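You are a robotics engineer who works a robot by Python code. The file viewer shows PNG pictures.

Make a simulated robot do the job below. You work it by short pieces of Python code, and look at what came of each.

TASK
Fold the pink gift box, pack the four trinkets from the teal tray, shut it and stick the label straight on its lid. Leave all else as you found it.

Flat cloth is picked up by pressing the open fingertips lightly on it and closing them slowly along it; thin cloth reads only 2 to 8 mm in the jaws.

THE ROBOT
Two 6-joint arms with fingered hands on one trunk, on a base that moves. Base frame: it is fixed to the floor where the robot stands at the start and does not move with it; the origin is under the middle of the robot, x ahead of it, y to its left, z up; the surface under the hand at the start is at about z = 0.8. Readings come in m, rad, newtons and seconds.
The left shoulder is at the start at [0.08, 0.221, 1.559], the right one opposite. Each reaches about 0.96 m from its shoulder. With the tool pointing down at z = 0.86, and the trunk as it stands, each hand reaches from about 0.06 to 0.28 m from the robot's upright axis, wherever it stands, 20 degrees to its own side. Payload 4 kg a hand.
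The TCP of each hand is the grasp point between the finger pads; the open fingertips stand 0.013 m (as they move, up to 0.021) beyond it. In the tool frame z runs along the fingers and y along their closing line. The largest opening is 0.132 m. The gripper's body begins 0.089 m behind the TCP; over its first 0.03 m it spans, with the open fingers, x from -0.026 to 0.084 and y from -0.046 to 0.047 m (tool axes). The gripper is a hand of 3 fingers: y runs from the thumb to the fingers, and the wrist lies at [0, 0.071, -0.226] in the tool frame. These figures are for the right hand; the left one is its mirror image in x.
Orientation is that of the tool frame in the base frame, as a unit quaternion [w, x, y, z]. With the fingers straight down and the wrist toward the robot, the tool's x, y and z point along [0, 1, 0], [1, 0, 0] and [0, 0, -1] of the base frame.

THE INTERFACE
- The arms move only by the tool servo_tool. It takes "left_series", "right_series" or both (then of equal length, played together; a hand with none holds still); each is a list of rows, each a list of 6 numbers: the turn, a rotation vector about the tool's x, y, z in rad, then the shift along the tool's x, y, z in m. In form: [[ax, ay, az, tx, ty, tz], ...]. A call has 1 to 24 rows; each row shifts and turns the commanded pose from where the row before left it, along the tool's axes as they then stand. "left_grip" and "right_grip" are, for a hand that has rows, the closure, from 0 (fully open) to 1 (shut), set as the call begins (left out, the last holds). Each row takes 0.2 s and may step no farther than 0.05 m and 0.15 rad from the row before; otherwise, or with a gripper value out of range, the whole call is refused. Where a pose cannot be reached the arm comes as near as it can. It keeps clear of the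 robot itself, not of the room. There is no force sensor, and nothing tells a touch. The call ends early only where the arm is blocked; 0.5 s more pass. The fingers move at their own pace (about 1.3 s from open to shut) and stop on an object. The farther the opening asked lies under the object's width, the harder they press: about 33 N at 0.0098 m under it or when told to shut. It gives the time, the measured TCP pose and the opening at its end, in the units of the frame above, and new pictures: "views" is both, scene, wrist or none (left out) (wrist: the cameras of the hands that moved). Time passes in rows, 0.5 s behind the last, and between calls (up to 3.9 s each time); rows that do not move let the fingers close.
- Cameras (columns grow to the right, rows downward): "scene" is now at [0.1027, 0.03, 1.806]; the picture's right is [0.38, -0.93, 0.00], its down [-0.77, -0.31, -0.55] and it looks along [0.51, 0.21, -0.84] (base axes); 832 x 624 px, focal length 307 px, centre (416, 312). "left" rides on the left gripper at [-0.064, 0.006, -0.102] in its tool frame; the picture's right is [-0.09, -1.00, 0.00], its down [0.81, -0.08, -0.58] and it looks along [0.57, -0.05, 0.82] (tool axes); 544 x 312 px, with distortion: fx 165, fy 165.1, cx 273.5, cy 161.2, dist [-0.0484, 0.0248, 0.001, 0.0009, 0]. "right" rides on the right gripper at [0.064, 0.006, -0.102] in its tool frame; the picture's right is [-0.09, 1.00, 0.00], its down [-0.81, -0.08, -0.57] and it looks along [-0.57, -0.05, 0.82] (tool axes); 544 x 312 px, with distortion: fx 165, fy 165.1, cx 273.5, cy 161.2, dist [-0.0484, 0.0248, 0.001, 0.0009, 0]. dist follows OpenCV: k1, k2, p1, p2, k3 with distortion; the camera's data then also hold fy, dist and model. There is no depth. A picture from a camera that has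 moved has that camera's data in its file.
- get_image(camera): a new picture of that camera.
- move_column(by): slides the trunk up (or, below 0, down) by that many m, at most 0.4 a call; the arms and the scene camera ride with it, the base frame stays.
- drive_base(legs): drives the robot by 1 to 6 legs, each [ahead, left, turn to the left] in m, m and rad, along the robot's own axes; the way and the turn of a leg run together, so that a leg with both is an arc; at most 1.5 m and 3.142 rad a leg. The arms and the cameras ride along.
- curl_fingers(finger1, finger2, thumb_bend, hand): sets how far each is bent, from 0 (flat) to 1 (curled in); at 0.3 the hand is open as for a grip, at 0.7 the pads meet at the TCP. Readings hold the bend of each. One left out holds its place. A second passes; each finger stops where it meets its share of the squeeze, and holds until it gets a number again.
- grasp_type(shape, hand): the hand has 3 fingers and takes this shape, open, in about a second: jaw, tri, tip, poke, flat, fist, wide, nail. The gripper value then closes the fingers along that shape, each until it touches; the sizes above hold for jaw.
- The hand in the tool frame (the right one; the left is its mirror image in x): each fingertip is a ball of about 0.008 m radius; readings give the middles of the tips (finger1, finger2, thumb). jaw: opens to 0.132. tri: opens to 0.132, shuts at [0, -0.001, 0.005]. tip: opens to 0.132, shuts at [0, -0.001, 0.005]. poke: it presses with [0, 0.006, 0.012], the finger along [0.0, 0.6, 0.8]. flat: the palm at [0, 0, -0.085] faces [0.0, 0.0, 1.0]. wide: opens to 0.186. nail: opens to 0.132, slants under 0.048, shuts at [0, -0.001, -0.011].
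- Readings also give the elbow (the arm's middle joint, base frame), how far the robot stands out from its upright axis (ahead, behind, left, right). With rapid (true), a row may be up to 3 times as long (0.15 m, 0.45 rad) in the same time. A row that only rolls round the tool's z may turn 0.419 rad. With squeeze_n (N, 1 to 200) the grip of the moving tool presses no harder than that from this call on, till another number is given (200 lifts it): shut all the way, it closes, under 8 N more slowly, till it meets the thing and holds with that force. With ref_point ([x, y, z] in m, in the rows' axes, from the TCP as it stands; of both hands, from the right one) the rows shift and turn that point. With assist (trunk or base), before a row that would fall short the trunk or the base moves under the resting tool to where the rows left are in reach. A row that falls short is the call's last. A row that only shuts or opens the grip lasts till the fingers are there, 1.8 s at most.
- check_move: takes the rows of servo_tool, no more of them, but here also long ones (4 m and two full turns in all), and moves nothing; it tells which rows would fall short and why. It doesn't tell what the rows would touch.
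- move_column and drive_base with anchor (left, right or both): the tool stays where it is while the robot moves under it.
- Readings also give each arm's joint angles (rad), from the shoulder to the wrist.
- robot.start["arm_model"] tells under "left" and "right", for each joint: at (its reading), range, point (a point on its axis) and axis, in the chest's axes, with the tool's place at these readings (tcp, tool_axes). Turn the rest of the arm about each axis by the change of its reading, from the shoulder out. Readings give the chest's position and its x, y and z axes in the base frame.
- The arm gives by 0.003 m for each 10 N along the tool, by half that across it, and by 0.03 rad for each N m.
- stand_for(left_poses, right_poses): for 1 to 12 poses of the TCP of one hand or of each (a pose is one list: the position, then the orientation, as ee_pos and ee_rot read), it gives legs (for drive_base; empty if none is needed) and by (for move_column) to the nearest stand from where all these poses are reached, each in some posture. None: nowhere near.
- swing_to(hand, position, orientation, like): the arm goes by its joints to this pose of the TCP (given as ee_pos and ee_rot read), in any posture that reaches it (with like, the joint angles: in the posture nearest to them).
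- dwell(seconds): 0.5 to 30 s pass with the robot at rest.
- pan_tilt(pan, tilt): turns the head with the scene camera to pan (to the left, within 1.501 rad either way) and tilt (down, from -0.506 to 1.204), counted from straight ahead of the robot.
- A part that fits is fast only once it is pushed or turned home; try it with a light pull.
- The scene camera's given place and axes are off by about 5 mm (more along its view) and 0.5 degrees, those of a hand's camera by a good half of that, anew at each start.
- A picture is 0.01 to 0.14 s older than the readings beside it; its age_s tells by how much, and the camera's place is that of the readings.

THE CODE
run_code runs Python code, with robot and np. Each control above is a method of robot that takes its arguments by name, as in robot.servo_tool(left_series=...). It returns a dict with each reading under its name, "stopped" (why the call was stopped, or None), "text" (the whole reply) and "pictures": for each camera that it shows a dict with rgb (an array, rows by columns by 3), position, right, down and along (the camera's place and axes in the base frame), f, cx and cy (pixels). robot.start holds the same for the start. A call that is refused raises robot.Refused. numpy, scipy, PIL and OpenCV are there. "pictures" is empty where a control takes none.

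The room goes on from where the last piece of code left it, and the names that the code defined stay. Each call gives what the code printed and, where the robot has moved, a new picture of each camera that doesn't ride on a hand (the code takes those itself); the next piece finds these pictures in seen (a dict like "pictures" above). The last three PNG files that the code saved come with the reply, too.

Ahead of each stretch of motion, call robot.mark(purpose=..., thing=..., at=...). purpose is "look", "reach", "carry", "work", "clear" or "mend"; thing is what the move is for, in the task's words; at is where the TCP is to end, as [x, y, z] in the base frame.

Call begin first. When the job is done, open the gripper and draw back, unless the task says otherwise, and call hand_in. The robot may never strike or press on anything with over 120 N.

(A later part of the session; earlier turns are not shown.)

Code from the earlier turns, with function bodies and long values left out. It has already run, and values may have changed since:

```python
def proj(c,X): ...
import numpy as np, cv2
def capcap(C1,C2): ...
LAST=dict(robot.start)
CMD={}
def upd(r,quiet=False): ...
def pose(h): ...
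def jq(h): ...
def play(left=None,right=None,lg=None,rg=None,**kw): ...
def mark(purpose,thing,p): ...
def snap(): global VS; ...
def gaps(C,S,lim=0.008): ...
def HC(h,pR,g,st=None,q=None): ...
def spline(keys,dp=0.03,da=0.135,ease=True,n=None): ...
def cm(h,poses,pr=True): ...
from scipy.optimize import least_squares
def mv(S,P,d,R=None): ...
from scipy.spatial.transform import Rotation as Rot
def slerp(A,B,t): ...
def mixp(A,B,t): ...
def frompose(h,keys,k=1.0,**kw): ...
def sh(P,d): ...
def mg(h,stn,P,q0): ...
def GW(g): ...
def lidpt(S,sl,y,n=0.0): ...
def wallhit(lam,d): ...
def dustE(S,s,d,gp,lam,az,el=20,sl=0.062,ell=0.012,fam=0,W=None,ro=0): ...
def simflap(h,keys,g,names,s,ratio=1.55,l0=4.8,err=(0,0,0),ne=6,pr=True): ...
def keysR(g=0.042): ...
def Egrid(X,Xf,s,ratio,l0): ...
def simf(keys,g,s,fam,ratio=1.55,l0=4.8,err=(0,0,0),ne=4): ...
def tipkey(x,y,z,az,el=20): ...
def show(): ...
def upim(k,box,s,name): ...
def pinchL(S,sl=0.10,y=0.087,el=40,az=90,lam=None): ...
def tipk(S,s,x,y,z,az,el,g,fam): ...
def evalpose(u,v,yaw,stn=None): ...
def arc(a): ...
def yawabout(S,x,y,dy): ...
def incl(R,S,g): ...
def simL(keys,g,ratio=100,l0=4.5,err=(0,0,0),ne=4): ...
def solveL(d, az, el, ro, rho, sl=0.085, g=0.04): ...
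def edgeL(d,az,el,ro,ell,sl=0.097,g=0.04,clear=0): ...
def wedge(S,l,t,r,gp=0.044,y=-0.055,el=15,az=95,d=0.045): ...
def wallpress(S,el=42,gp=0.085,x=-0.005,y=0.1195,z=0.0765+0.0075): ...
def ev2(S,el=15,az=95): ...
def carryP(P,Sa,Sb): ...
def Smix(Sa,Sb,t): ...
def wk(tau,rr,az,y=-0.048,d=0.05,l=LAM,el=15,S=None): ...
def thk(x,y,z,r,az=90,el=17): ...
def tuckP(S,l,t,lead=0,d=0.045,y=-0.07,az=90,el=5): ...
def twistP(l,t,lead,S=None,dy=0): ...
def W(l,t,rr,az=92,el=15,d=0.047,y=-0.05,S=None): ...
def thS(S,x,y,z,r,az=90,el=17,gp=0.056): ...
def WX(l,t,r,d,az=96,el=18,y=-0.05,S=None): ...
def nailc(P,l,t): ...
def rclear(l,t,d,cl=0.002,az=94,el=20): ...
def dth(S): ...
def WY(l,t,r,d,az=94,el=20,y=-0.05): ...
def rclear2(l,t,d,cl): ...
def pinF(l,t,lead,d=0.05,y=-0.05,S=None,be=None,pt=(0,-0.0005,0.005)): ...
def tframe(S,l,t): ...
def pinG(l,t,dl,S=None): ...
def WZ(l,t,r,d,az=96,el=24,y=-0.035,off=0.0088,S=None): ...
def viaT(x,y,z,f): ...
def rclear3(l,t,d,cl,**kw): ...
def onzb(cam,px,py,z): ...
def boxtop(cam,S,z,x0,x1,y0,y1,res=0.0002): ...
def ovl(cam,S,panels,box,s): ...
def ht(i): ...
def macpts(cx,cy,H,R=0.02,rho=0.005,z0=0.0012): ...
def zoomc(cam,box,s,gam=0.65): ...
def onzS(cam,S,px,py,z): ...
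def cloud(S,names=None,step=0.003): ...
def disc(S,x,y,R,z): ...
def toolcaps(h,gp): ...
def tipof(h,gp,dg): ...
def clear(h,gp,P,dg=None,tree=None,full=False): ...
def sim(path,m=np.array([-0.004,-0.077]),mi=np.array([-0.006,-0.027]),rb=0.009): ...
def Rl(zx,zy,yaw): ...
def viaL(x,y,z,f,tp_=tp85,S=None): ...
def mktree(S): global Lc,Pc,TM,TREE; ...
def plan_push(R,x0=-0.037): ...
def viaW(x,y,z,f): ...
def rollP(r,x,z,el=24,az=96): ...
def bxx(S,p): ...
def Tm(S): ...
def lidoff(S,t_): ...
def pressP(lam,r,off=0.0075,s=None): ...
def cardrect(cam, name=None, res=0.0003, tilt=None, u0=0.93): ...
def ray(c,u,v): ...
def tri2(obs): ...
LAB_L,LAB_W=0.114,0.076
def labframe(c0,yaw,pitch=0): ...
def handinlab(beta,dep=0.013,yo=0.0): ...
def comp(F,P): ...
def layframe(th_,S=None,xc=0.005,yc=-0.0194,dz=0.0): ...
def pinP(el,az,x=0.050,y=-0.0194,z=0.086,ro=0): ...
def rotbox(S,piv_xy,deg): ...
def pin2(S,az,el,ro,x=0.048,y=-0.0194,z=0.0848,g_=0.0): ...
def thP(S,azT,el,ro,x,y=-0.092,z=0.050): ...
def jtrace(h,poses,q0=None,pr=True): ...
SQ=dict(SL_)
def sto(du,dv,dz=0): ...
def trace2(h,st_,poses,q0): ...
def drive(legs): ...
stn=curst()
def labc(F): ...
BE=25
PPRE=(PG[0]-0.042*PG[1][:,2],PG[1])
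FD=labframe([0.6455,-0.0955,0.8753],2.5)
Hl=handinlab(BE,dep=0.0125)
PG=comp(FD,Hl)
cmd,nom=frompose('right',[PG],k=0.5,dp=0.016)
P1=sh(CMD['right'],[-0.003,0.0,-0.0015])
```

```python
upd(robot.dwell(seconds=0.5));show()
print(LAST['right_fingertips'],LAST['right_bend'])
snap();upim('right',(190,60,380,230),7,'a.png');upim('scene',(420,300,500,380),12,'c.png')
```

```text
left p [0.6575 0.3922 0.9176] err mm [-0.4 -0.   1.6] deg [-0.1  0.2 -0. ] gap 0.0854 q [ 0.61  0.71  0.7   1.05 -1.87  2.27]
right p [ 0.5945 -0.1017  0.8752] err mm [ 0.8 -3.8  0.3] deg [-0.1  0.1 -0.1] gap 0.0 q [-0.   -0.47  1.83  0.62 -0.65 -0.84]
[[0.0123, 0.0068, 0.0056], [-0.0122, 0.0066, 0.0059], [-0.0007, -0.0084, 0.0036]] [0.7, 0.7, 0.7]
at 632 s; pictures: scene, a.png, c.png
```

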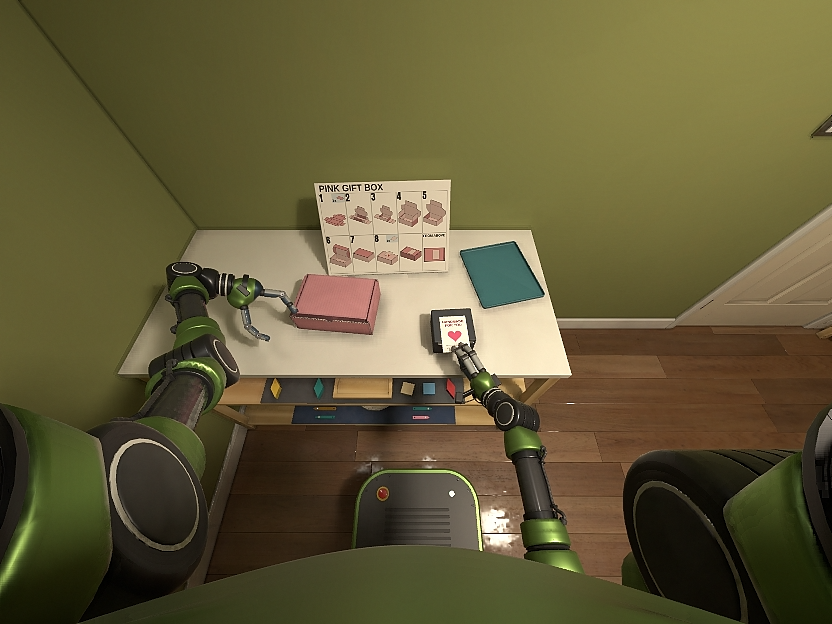

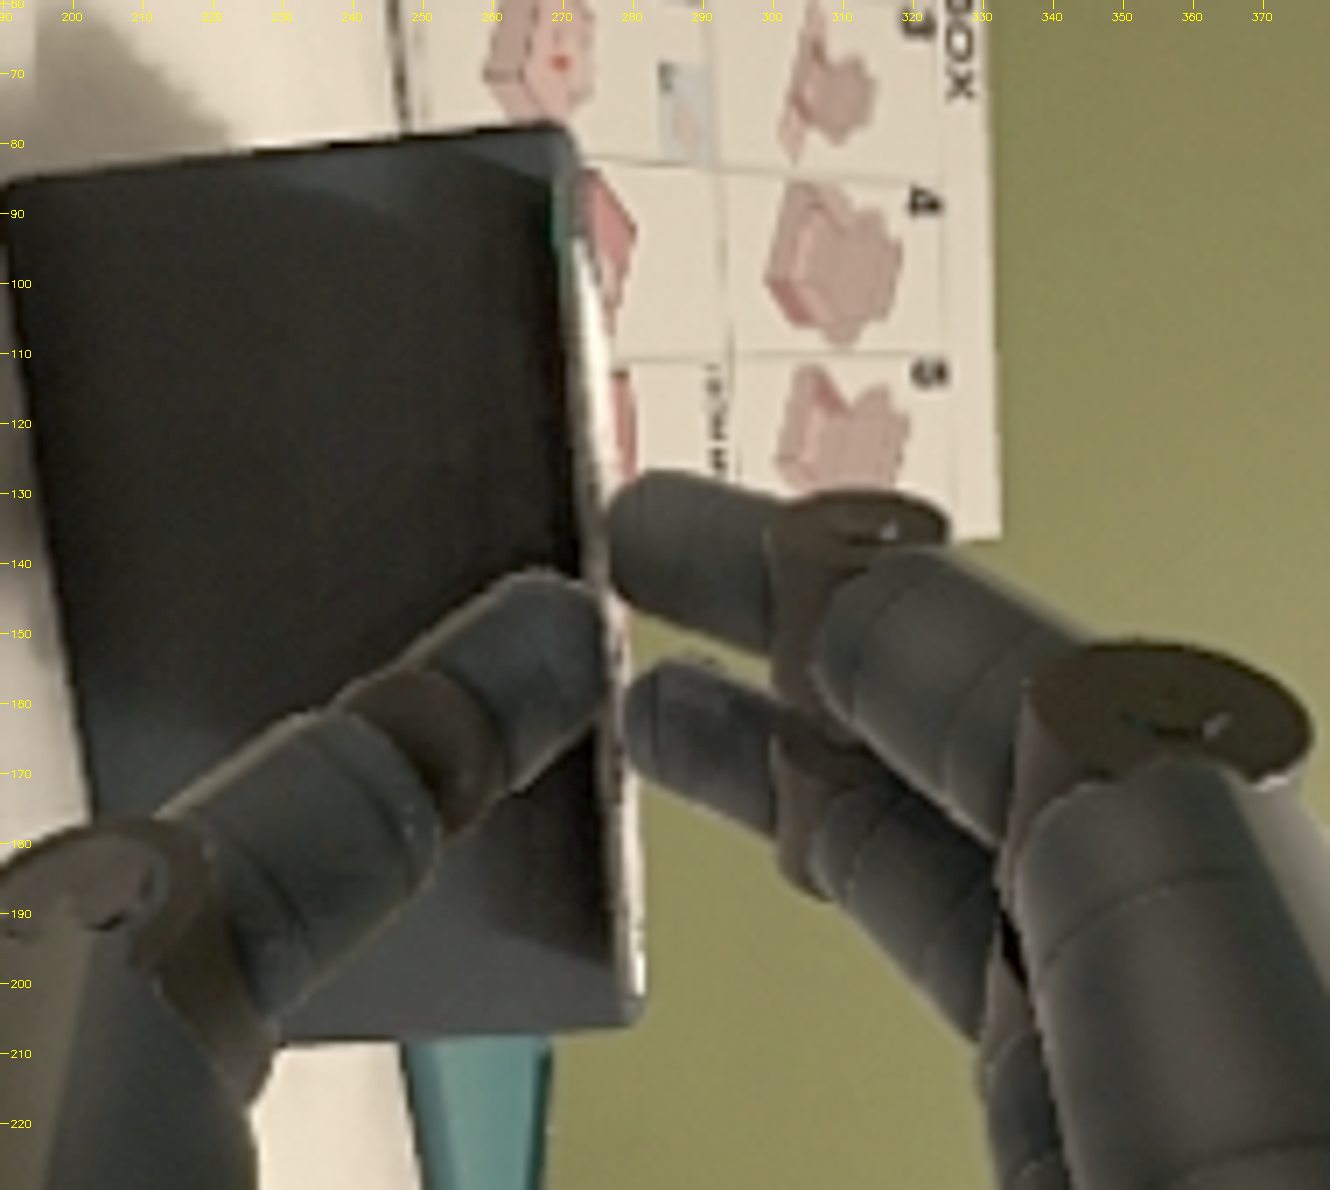

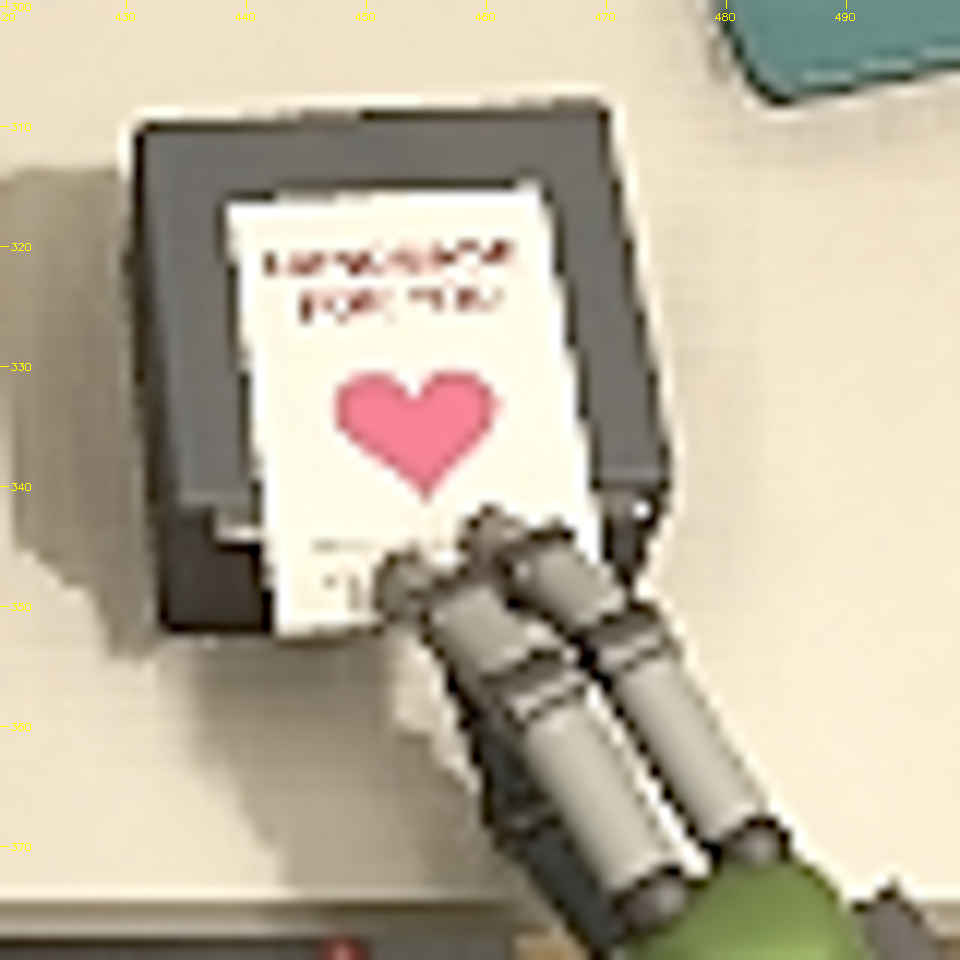

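```python
PGR=pose('right');HlM=(FD[1].T@(PGR[0]-FD[0]),FD[1].T@PGR[1]);print(np.round(HlM[0],4))
d=FD[1]@np.array([-0.016,0,0.008]);C0=CMD['right']
mark('work','label',PGR[0]+d)
play(right=[sh(C0,d*t) for t in (0.15,0.4,0.7,1.0)])
print(LAST['right_fingertips'],LAST['right_bend'])
snap();upim('right',(190,60,380,230),7,'a.png');upim('scene',(420,300,500,380),12,'c.png')
```

```text
[-0.0512 -0.004  -0.0001]
left p [0.6579 0.3922 0.9175] err mm [ 0.  -0.   1.5] deg [-0.1  0.2 -0. ] gap 0.0854 q [ 0.61  0.71  0.7   1.05 -1.87  2.27]
right p [ 0.5784 -0.1004  0.8824] err mm [ 0.6 -1.8 -0.5] deg [-0.2  0.4 -0.1] gap 0.0 q [-0.   -0.52  1.88  0.62 -0.65 -0.84]
[[0.0122, 0.0046, 0.0045], [-0.0121, 0.005, 0.0045], [-0.0004, -0.0069, 0.0028]] [0.71, 0.71, 0.72]
at 633 s; pictures: scene, a.png, c.png
```

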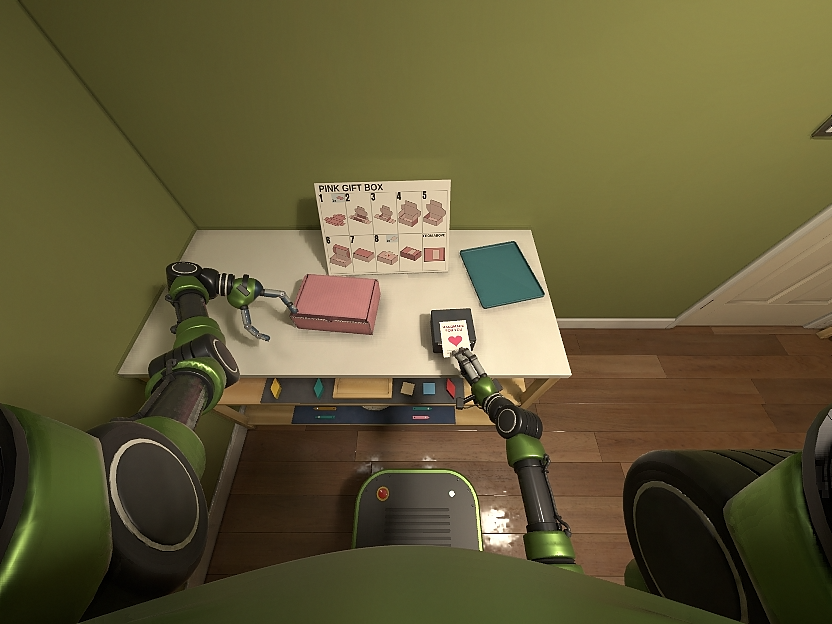

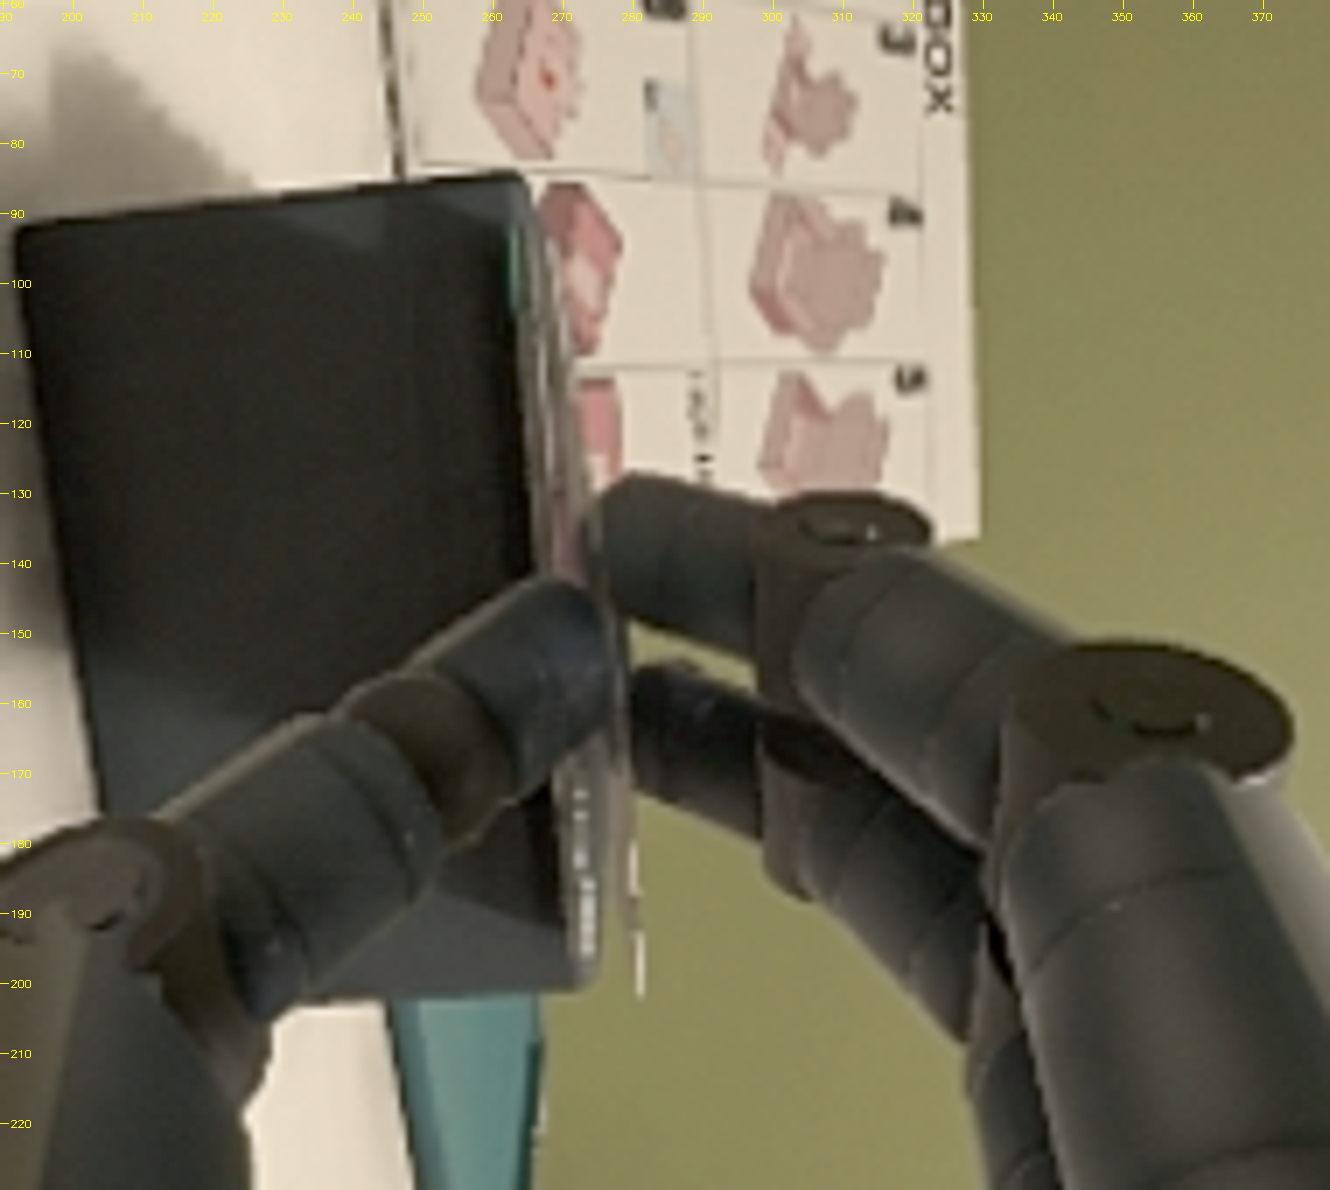

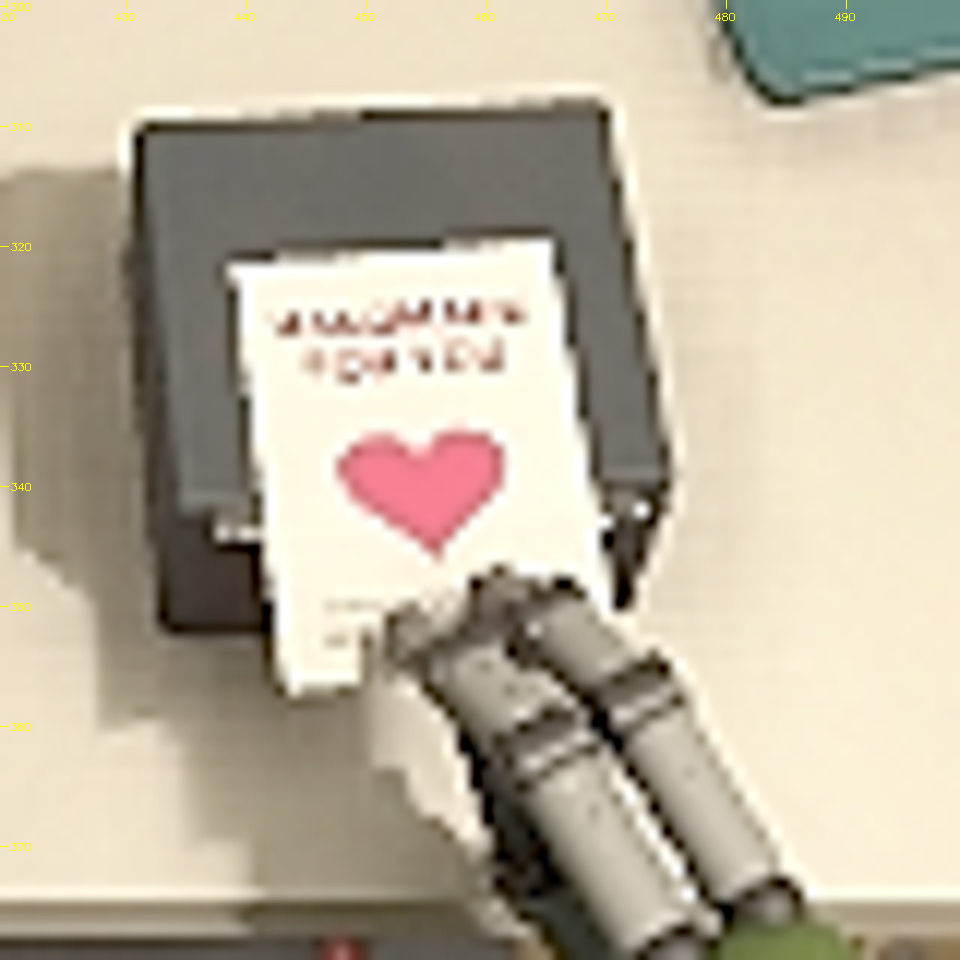

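```python
qR=np.array(jq('right'));qL=np.array(jq('left'))
PLy=comp(layframe(25,SQ),HlM);PHov=sh(PLy,[0,0,0.035]);print(np.round(PLy[0],3))
Pn=pose('right')
M1=(Pn[0]+np.array([-0.004,0.02,0.04]),slerp(Pn[1],PLy[1],0.08));M2=(np.array([0.615,0.04,0.965]),slerp(Pn[1],PLy[1],0.45))
cmdR,nomR=frompose('right',[M1,M2],k=1.0,dp=0.024,da=0.1);print(len(cmdR))
o=jtrace('right',nomR+spline([M2,PHov,PLy]),pr=False);print('right',min(x[0] for x in o),max(x[1] for x in o),np.round(o[-1][2],2))
C1=HC('right',PLy,0.0,q=o[-1][2])
for az in (112,118,124):
  for el in (55,65):
    PL,nt=pin2(SQ,az,el,180);m2,q2=mg('left',stn,PL,[0.31,0.17,1.5,1.31,-1.57,1.68]);print(az,el,round(m2,2),np.round(q2,2),capcap(C1,HC('left',PL,0.0,q=q2)))
PL,_=pin2(SQ,116,60,180);LH=mv(SQ,PL,[0.0,0.045,0.05])
cmdL,nomL=frompose('left',[sh(mixp(pose('left'),LH,0.4),[0,0,0.02]),LH],k=0.0,dp=0.03,da=0.14);print(len(cmdL))
oL=jtrace('left',nomL)
for P,x in zip(nomL,oL): print({k:round(float(v),4) for k,v in gaps(HC('left',P,0.085,q=x[2]),SQ,0.02).items()},end='')
cm('left',cmdL);cm('right',cmdR)
```

```text
[0.735 0.242 0.925]
9
right 0.4295233289372824 0.19543199733120092 [-0.78  0.39  1.3  -0.07 -1.2   0.53]
112 55 0.46 [ 0.31  0.66  0.74  1.31 -1.55  1.41] (np.float64(0.046), 'f12', 'f20')
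112 65 0.49 [ 0.26  0.63  0.88  1.14 -1.52  1.54] (np.float64(0.043), 'f12', 'f20')
118 55 0.54 [ 0.31  0.58  0.89  1.32 -1.46  1.5 ] (np.float64(0.039), 'f12', 'f20')
118 65 0.56 [ 0.26  0.57  0.99  1.13 -1.44  1.62] (np.float64(0.037), 'f12', 'f20')
124 55 0.64 [ 0.3   0.5   1.02  1.31 -1.37  1.57] (np.float64(0.033), 'f12', 'f20')
124 65 0.65 [ 0.25  0.51  1.09  1.12 -1.36  1.7 ] (np.float64(0.031), 'f12', 'f20')
9
0 m 0.15 dq 0.04 [ 0.59  0.71  0.73  1.07 -1.86  2.25] [0.669 0.384 0.925]
1 m 0.16 dq 0.11 [ 0.56  0.68  0.84  1.11 -1.85  2.23] [0.689 0.371 0.938]
2 m 0.19 dq 0.07 [ 0.53  0.66  0.91  1.14 -1.82  2.18] [0.71  0.357 0.947]
3 m 0.22 dq 0.08 [ 0.49  0.66  0.95  1.16 -1.78  2.1 ] [0.731 0.342 0.949]
4 m 0.27 dq 0.09 [ 0.46  0.65  0.97  1.17 -1.74  2.01] [0.752 0.328 0.949]
5 m 0.31 dq 0.10 [ 0.43  0.64  0.99  1.18 -1.7   1.91] [0.772 0.314 0.949]
6 m 0.36 dq 0.11 [ 0.4   0.64  0.99  1.2  -1.65  1.8 ] [0.793 0.299 0.948]
7 m 0.40 dq 0.12 [ 0.37  0.64  0.98  1.21 -1.6   1.68] [0.814 0.285 0.947]
8 m 0.43 dq 0.06 [ 0.35  0.64  0.97  1.22 -1.58  1.62] [0.825 0.278 0.946]
{}{}{}{}{}{}{}{}{}   CM: every row is in reach
   CM: every row is in reach
at 633 s; pictures: scene
```

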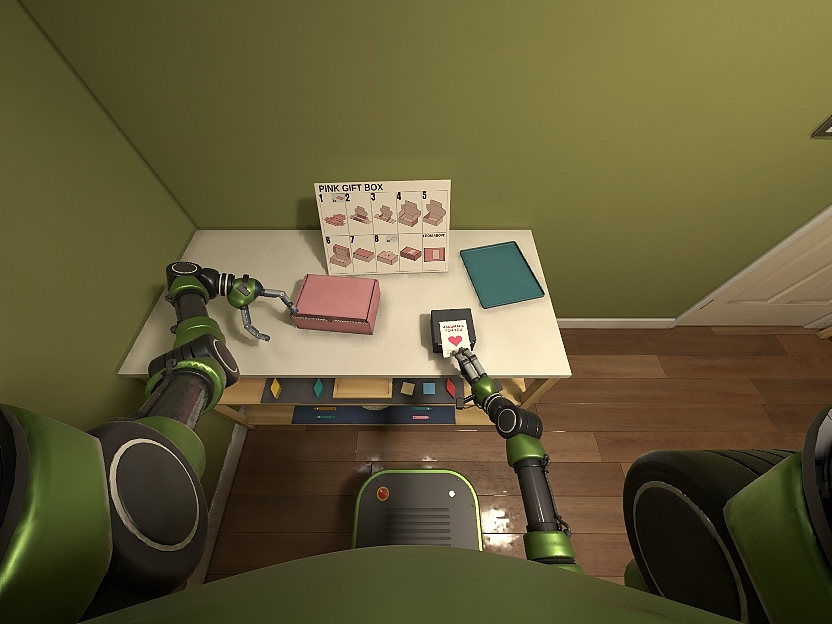

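```python
LH=mv(SQ,PL,[0.0,0.075,0.045])
cmdL,nomL=frompose('left',[sh(mixp(pose('left'),LH,0.4),[0,0,0.02]),LH],k=0.0,dp=0.03,da=0.14,n=9)
oL=jtrace('left',nomL,pr=False);print(min(x[0] for x in oL))
if cm('left',cmdL):
    mark('carry','label',M2[0])
    play(left=cmdL,right=cmdR,lg=GW(0.002))
print(LAST['right_fingertips'],LAST['left_fingertips'])
snap();upim('right',(150,40,420,280),5,'a.png');upim('scene',(290,250,490,390),7,'c.png');upim('left',(0,0,544,312),3,'b.png')
```

```text
0.15140170910413442
   CM: every row is in reach
left p [0.8283 0.3056 0.9444] err mm [ 0.5 -2.1  3.3] deg [0.  0.1 0. ] gap 0.0244 q [ 0.4   0.68  0.91  1.22 -1.61  1.58]
right p [0.6135 0.0388 0.9634] err mm [-0.8 -3.  -2. ] deg [-0.1  0.1  0. ] gap 0.0 q [-0.6  -0.3   2.09 -0.06 -1.1   0.23]
[[0.0122, 0.0046, 0.0045], [-0.0121, 0.005, 0.0045], [-0.0004, -0.0069, 0.0028]] [[-0.0115, 0.0199, 0.005], [0.0126, 0.0224, 0.0049], [-0.0002, -0.0198, 0.0046]]
at 636 s; pictures: scene, a.png, c.png, b.png
```

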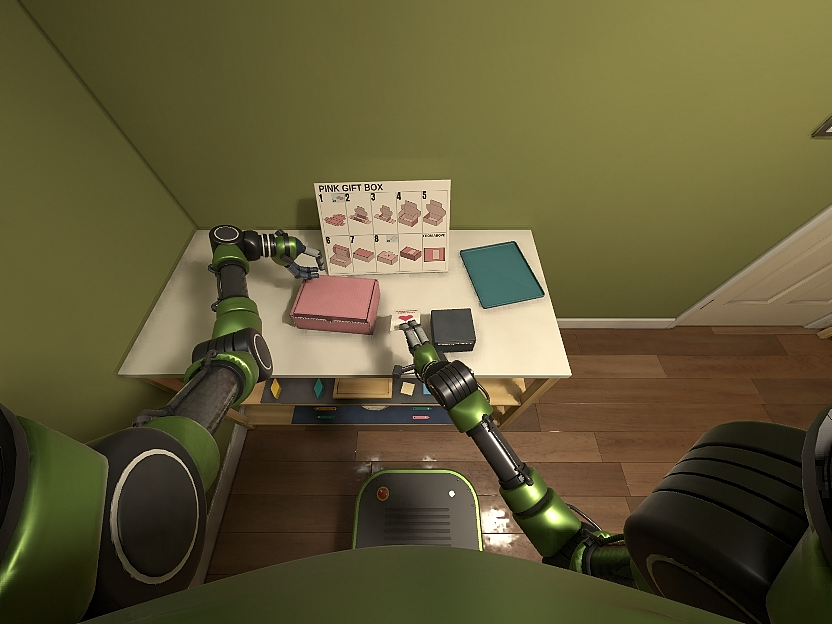

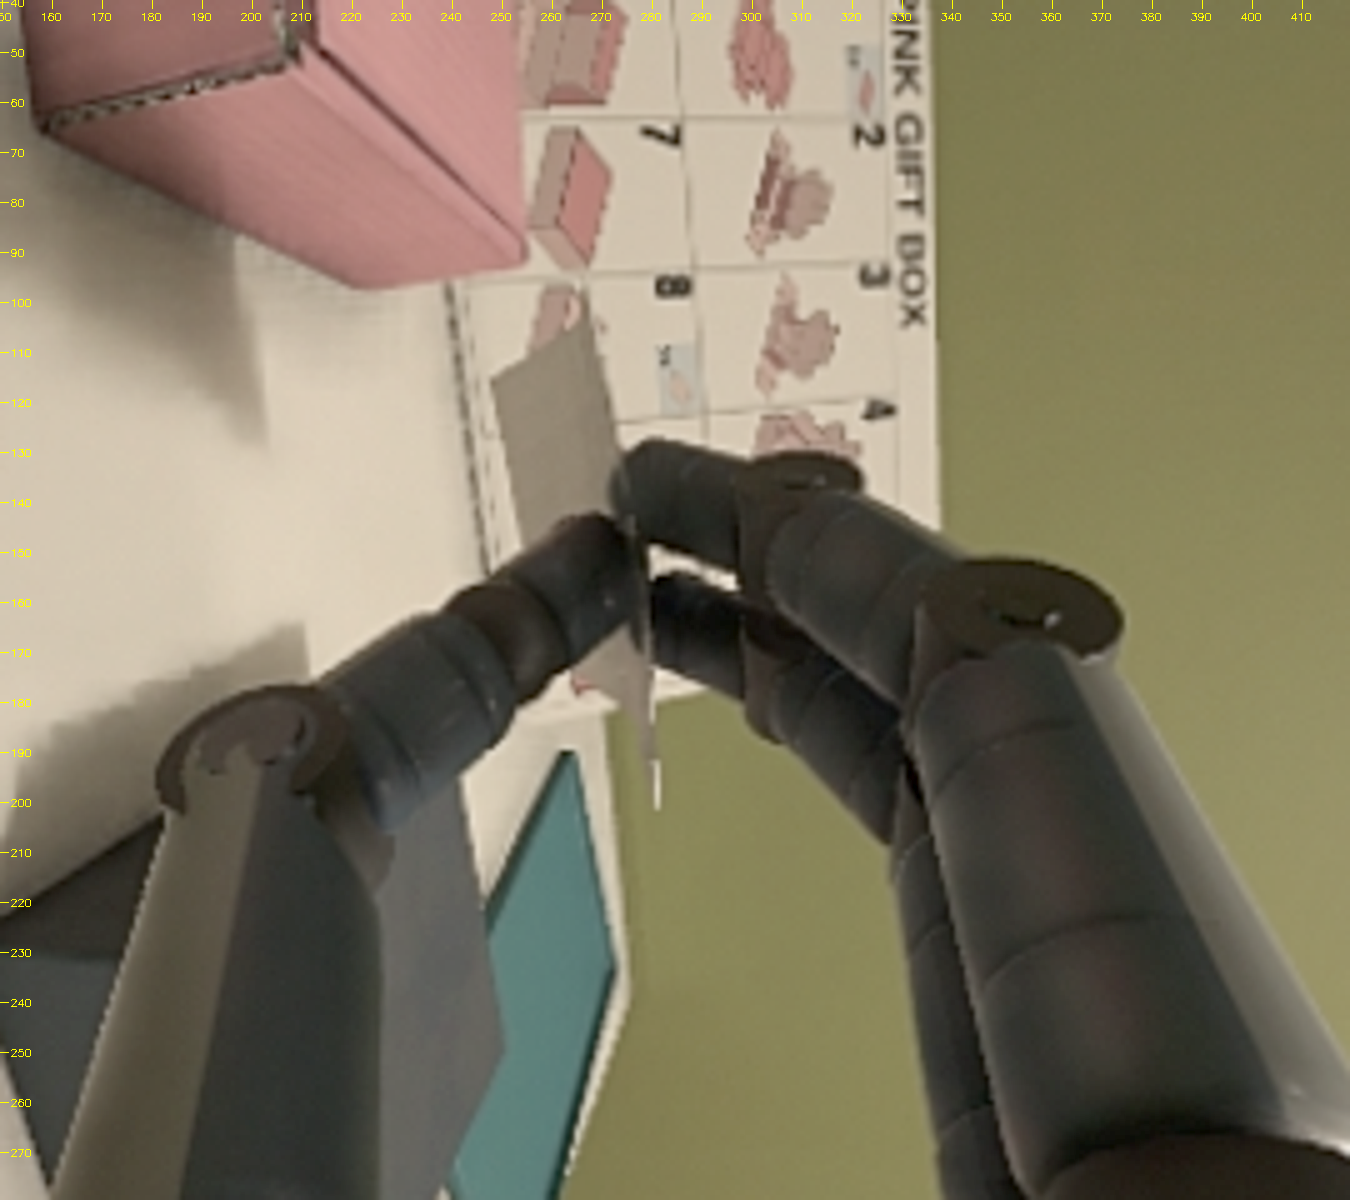

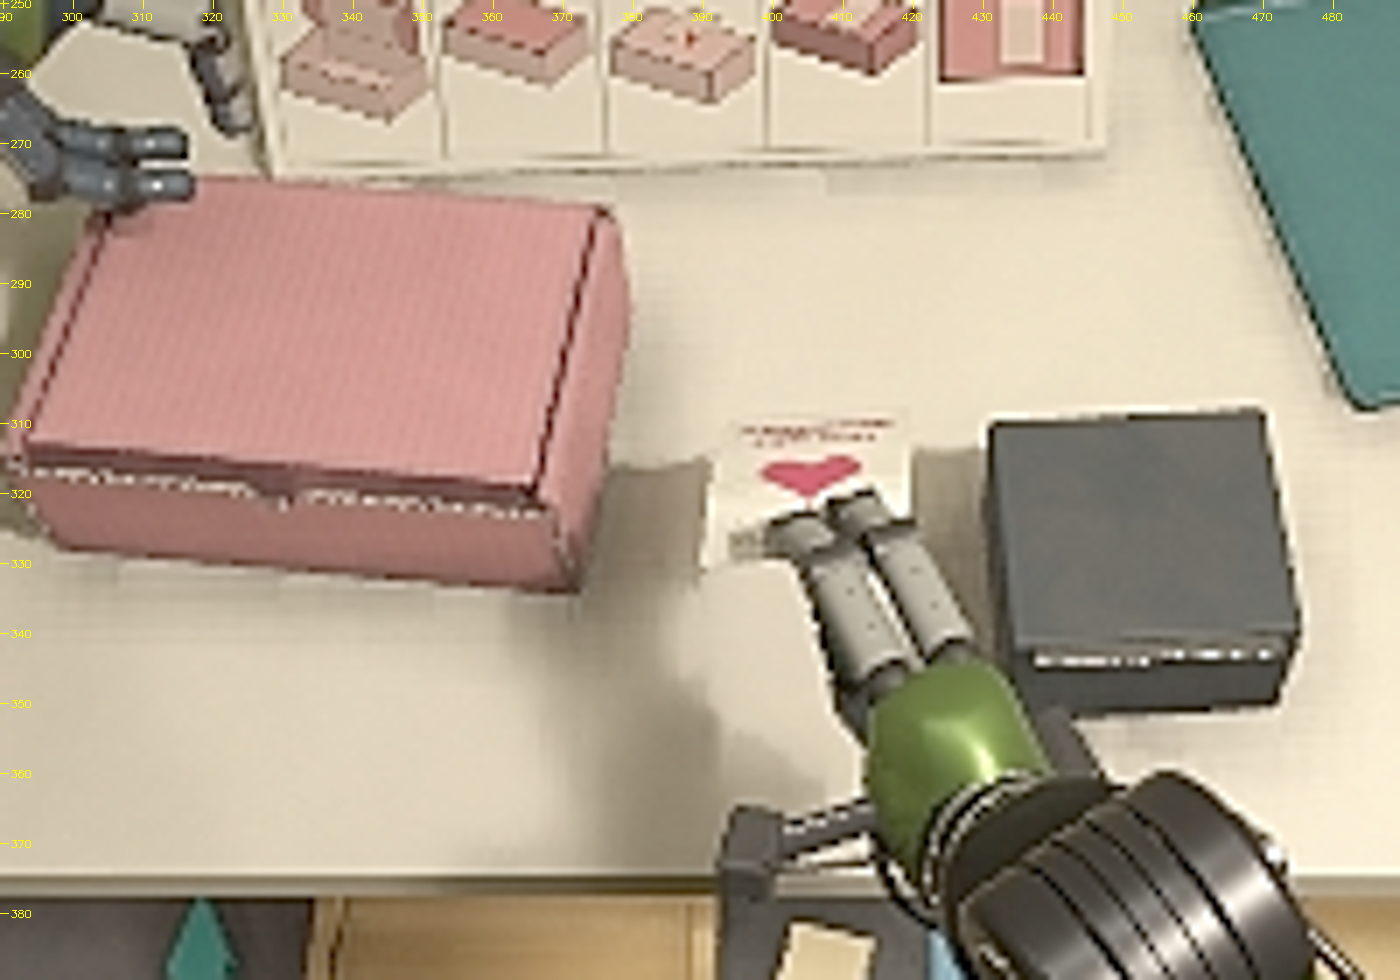

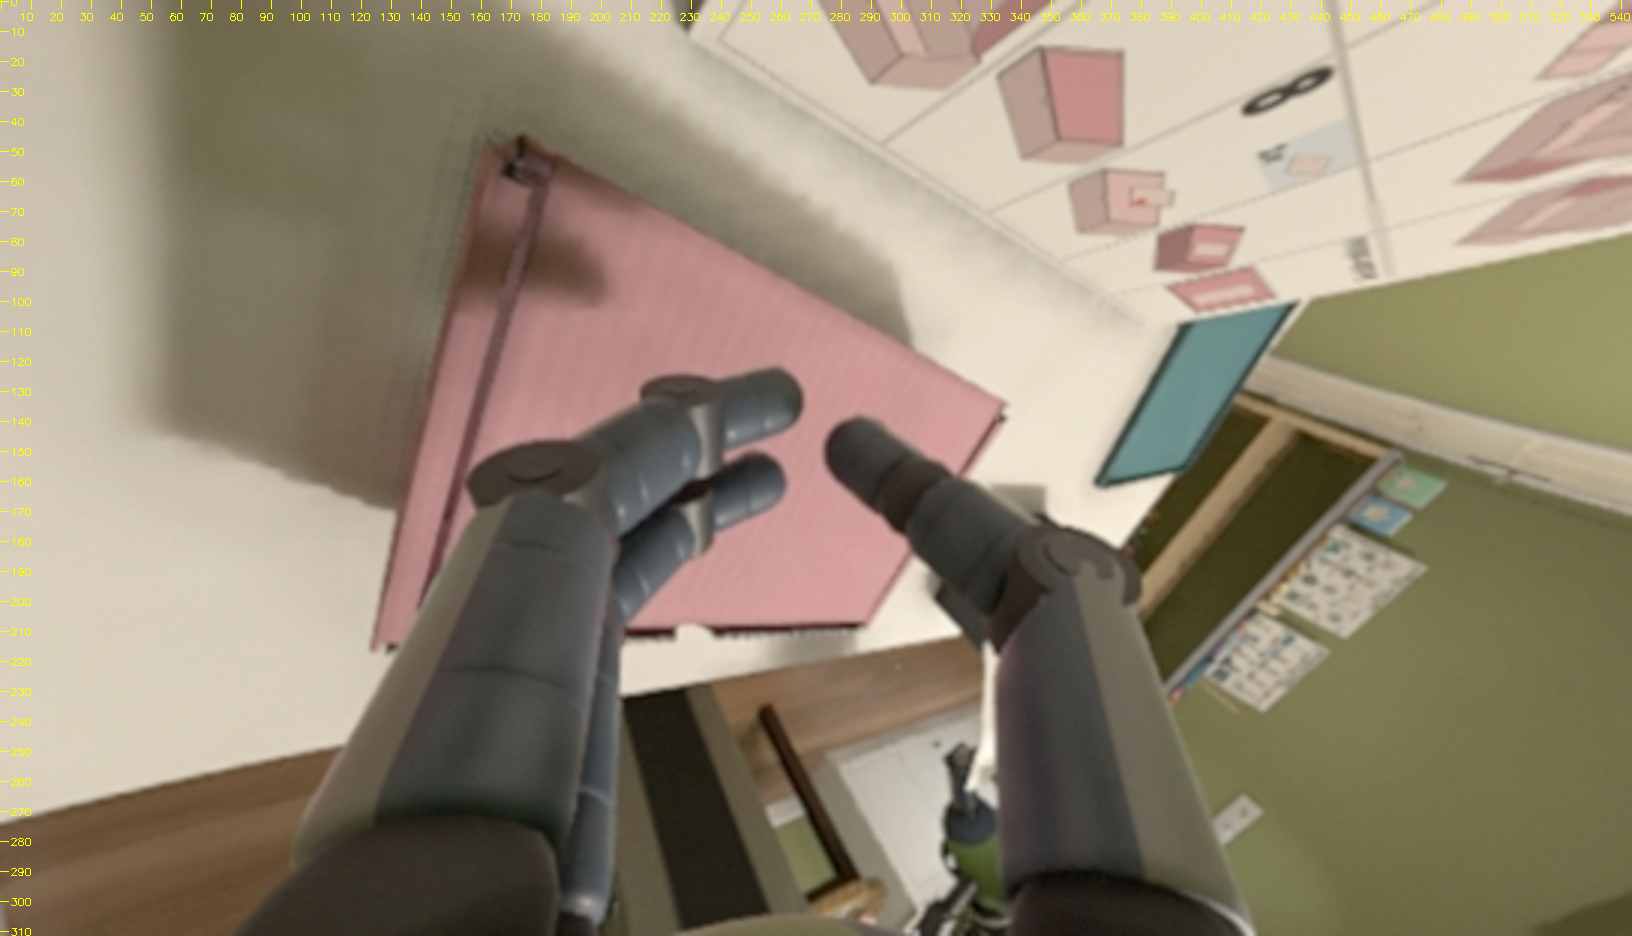

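```python
upim('right',(235,85,305,215),10,'a.png');upim('scene',(380,298,430,345),22,'c.png')
Pn=pose('right');Fh=(Pn[0]-Pn[1]@HlM[1].T@HlM[0],Pn[1]@HlM[1].T)
print(np.round(labc(Fh),4));print(np.round(proj(VS['right'],labc(Fh)),1));print(np.round(proj(VS['scene'],labc(Fh)),1))
print(np.round(proj(VS['left'],np.array([lidpt(SQ,s,y) for s,y in ((0,0.11),(0,-0.11),(0.15,0.11),(0.15,-0.11))])),1))
upim('left',(110,30,350,230),6,'b.png')
```

```text
[[0.6087 0.0809 0.9649]
 [0.6071 0.0049 0.9645]
 [0.7204 0.0787 0.9422]
 [0.7188 0.0028 0.9418]]
[[269.8  92.9]
 [279.  201. ]
 [275.1 112.6]
 [279.6 167.9]]
[[389.9 329.9]
 [419.7 330.3]
 [392.7 298.9]
 [419.8 299.3]]
[[182.6  51.5]
 [333.8 132.9]
 [141.  207. ]
 [288.4 204. ]]
at 636 s; pictures: a.png, c.png, b.png
```

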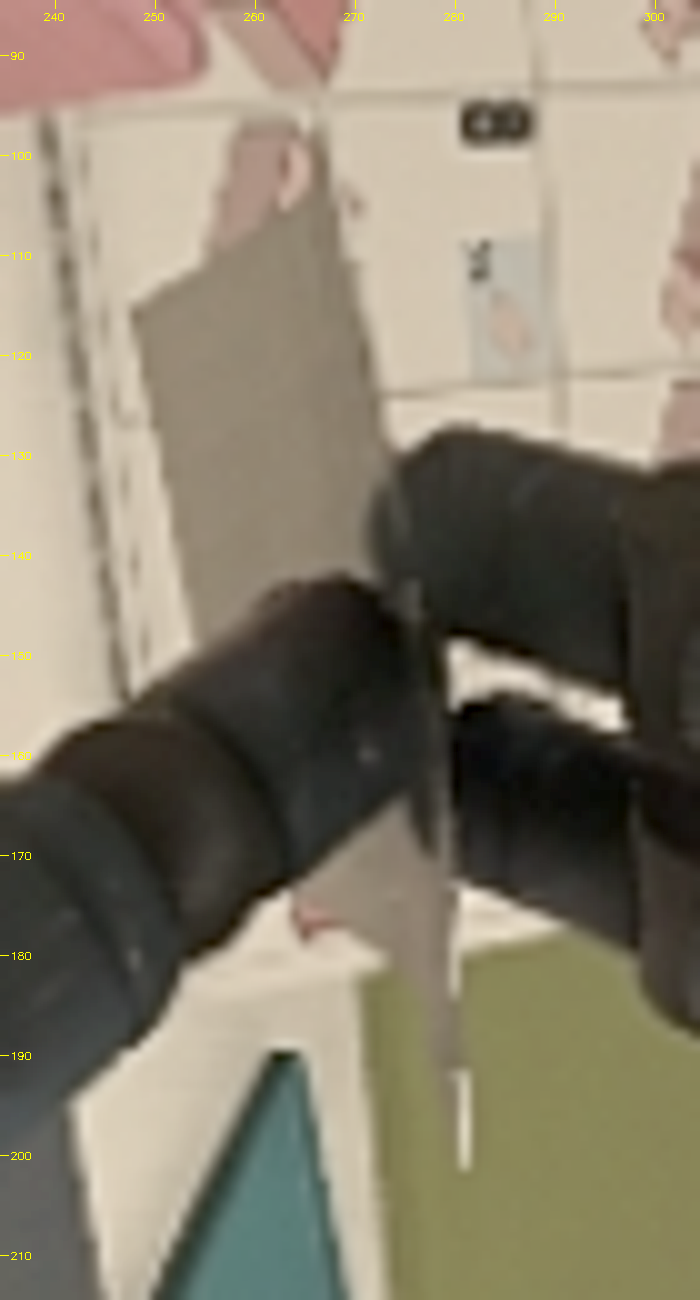

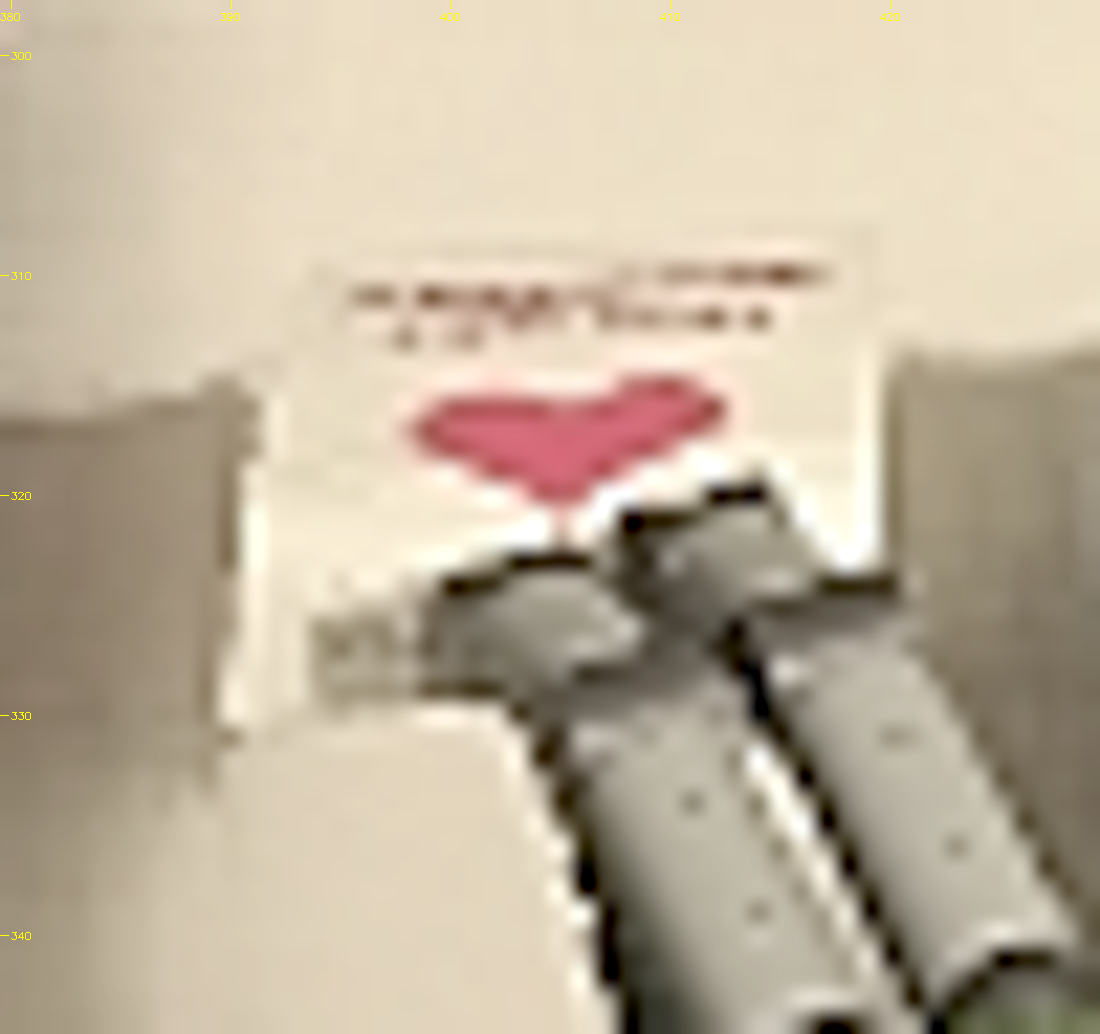

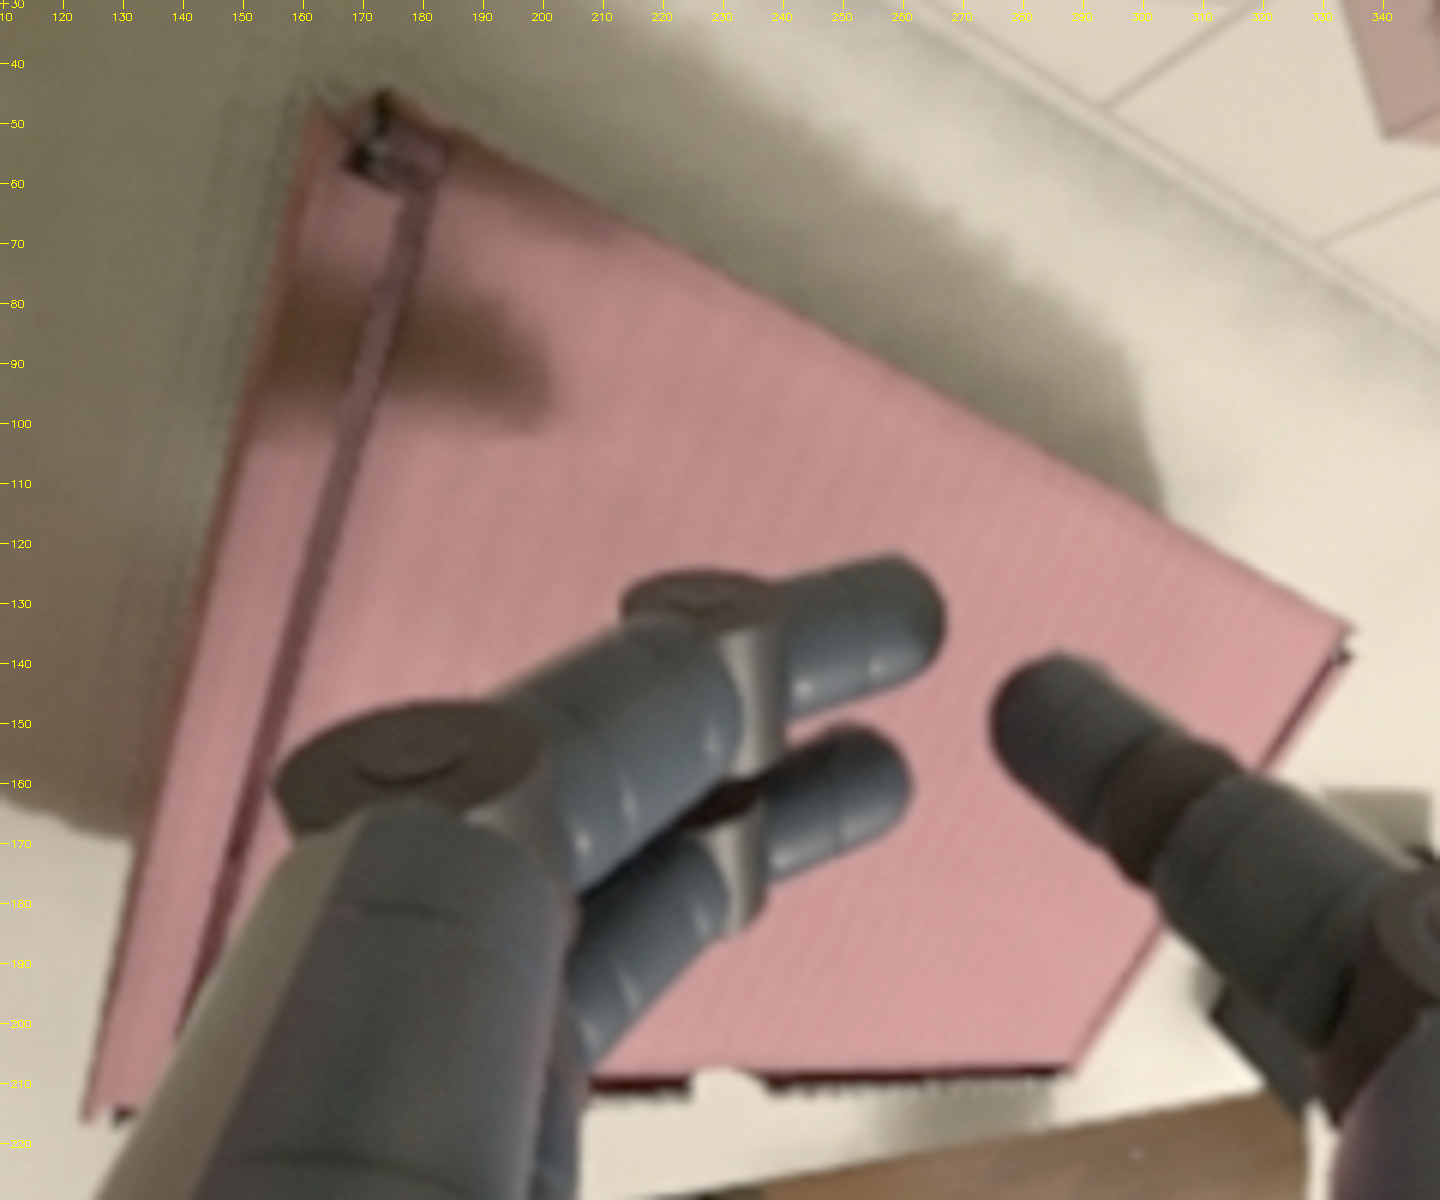

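```python
R_,S_=VS['right'],VS['scene']
for nm,a,b in (('NL',(266.2,95),(389.7,331.2)),('FL',(247.8,115.8),(393.8,309.5))):
    X=tri2([(R_,*a),(S_,*b)]);print(nm,X)
def strip(par,P,s,w):
    # label in the hand: offset(3), rotvec(3), sag curvature k0 at the pinch (cantilever shape)
    F=(P[0]-P[1]@HlM[1].T@HlM[0],P[1]@HlM[1].T);o=F[0]+F[1]@(np.array([-0.046,0,0])+par[:3]*1e-3);R=F[1]@Rot.from_rotvec(np.radians(par[3:6])).as_matrix()
    L=LAB_L-0.011;ss=np.linspace(0,L,60);an=np.radians(par[6])*(1-(1-ss/L)**3)
    xs=np.r_[-0.011,np.r_[0,np.cumsum(np.cos((an[1:]+an[:-1])/2))*L/59]];zs=np.r_[0,np.r_[0,-np.cumsum(np.sin((an[1:]+an[:-1])/2))*L/59]];sa=np.r_[0,ss+0.011]
    s=np.atleast_1d(s);w=np.broadcast_to(w,s.shape)
    return o+np.stack([np.interp(s,sa,xs),w,np.interp(s,sa,zs)],1)@R.T
W2=LAB_W/2
def edged(cam,pts,px):
    Q=proj(cam,pts);D=Q-np.array(px);i=min(np.argmin((D**2).sum(1)),len(Q)-2);t=Q[i+1]-Q[i];t/=np.linalg.norm(t);return D[i][0]*t[1]-D[i][1]*t[0]
sv=np.linspace(0,LAB_L,80);wv=np.linspace(-W2,W2,60)
def resl(par,P=Pn):
    o=[]
    for cam,s,w,px in ((R_,0,W2,(266.2,95)),(R_,LAB_L,W2,(247.8,115.8)),(R_,0,-W2,(281,201.2)),(S_,0,W2,(389.7,331.2)),(S_,LAB_L,W2,(393.8,309.5)),(S_,LAB_L,-W2,(419.3,307.8))):
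        o+=list(proj(cam,strip(par,P,s,w)[0])-np.array(px))
    o.append(edged(R_,strip(par,P,np.full(60,LAB_L),wv),(254,149)))
    for px in ((255,111),(263,106)): o.append(edged(R_,strip(par,P,sv,W2),px))
    for px in ((267.5,177),(275,182),(278,190)): o.append(edged(R_,strip(par,P,sv,-W2),px))
    o.append(edged(S_,strip(par,P,sv,-W2),(419.7,318)));o.append(edged(S_,strip(par,P,sv,W2),(390.5,320)))
    return np.r_[o,0.1*par[:3]]
r=least_squares(resl,np.array([0,0,0,0,0,0,20.]));PARL=r.x;print(np.round(r.x,2),np.round(r.fun,1))
print(np.round(strip(PARL,Pn,np.array([0,0,LAB_L,LAB_L]),np.array([W2,-W2,W2,-W2])),4))
```

```text
NL (array([0.6062, 0.0805, 0.9628]), [1.0, 1.0])
FL (array([0.7069, 0.0776, 0.9081]), [0.1, 0.1])
[ 0.85 -0.74 -0.91 -3.14  1.24  1.14 23.02] [-0.3 -0.1  0.5 -0.7 -0.1 -0.1  0.7 -0.6 -0.4 -0.2  0.5  0.4  0.3  0.1 -0.3  0.1  1.  -1.2 -0.1 -0.8  0.1 -0.1 -0.1]
[[0.6082 0.0799 0.9622]
 [0.609  0.004  0.9655]
 [0.7075 0.0786 0.9086]
 [0.7083 0.0027 0.9119]]
at 636 s; pictures: none, as the robot has not moved
```

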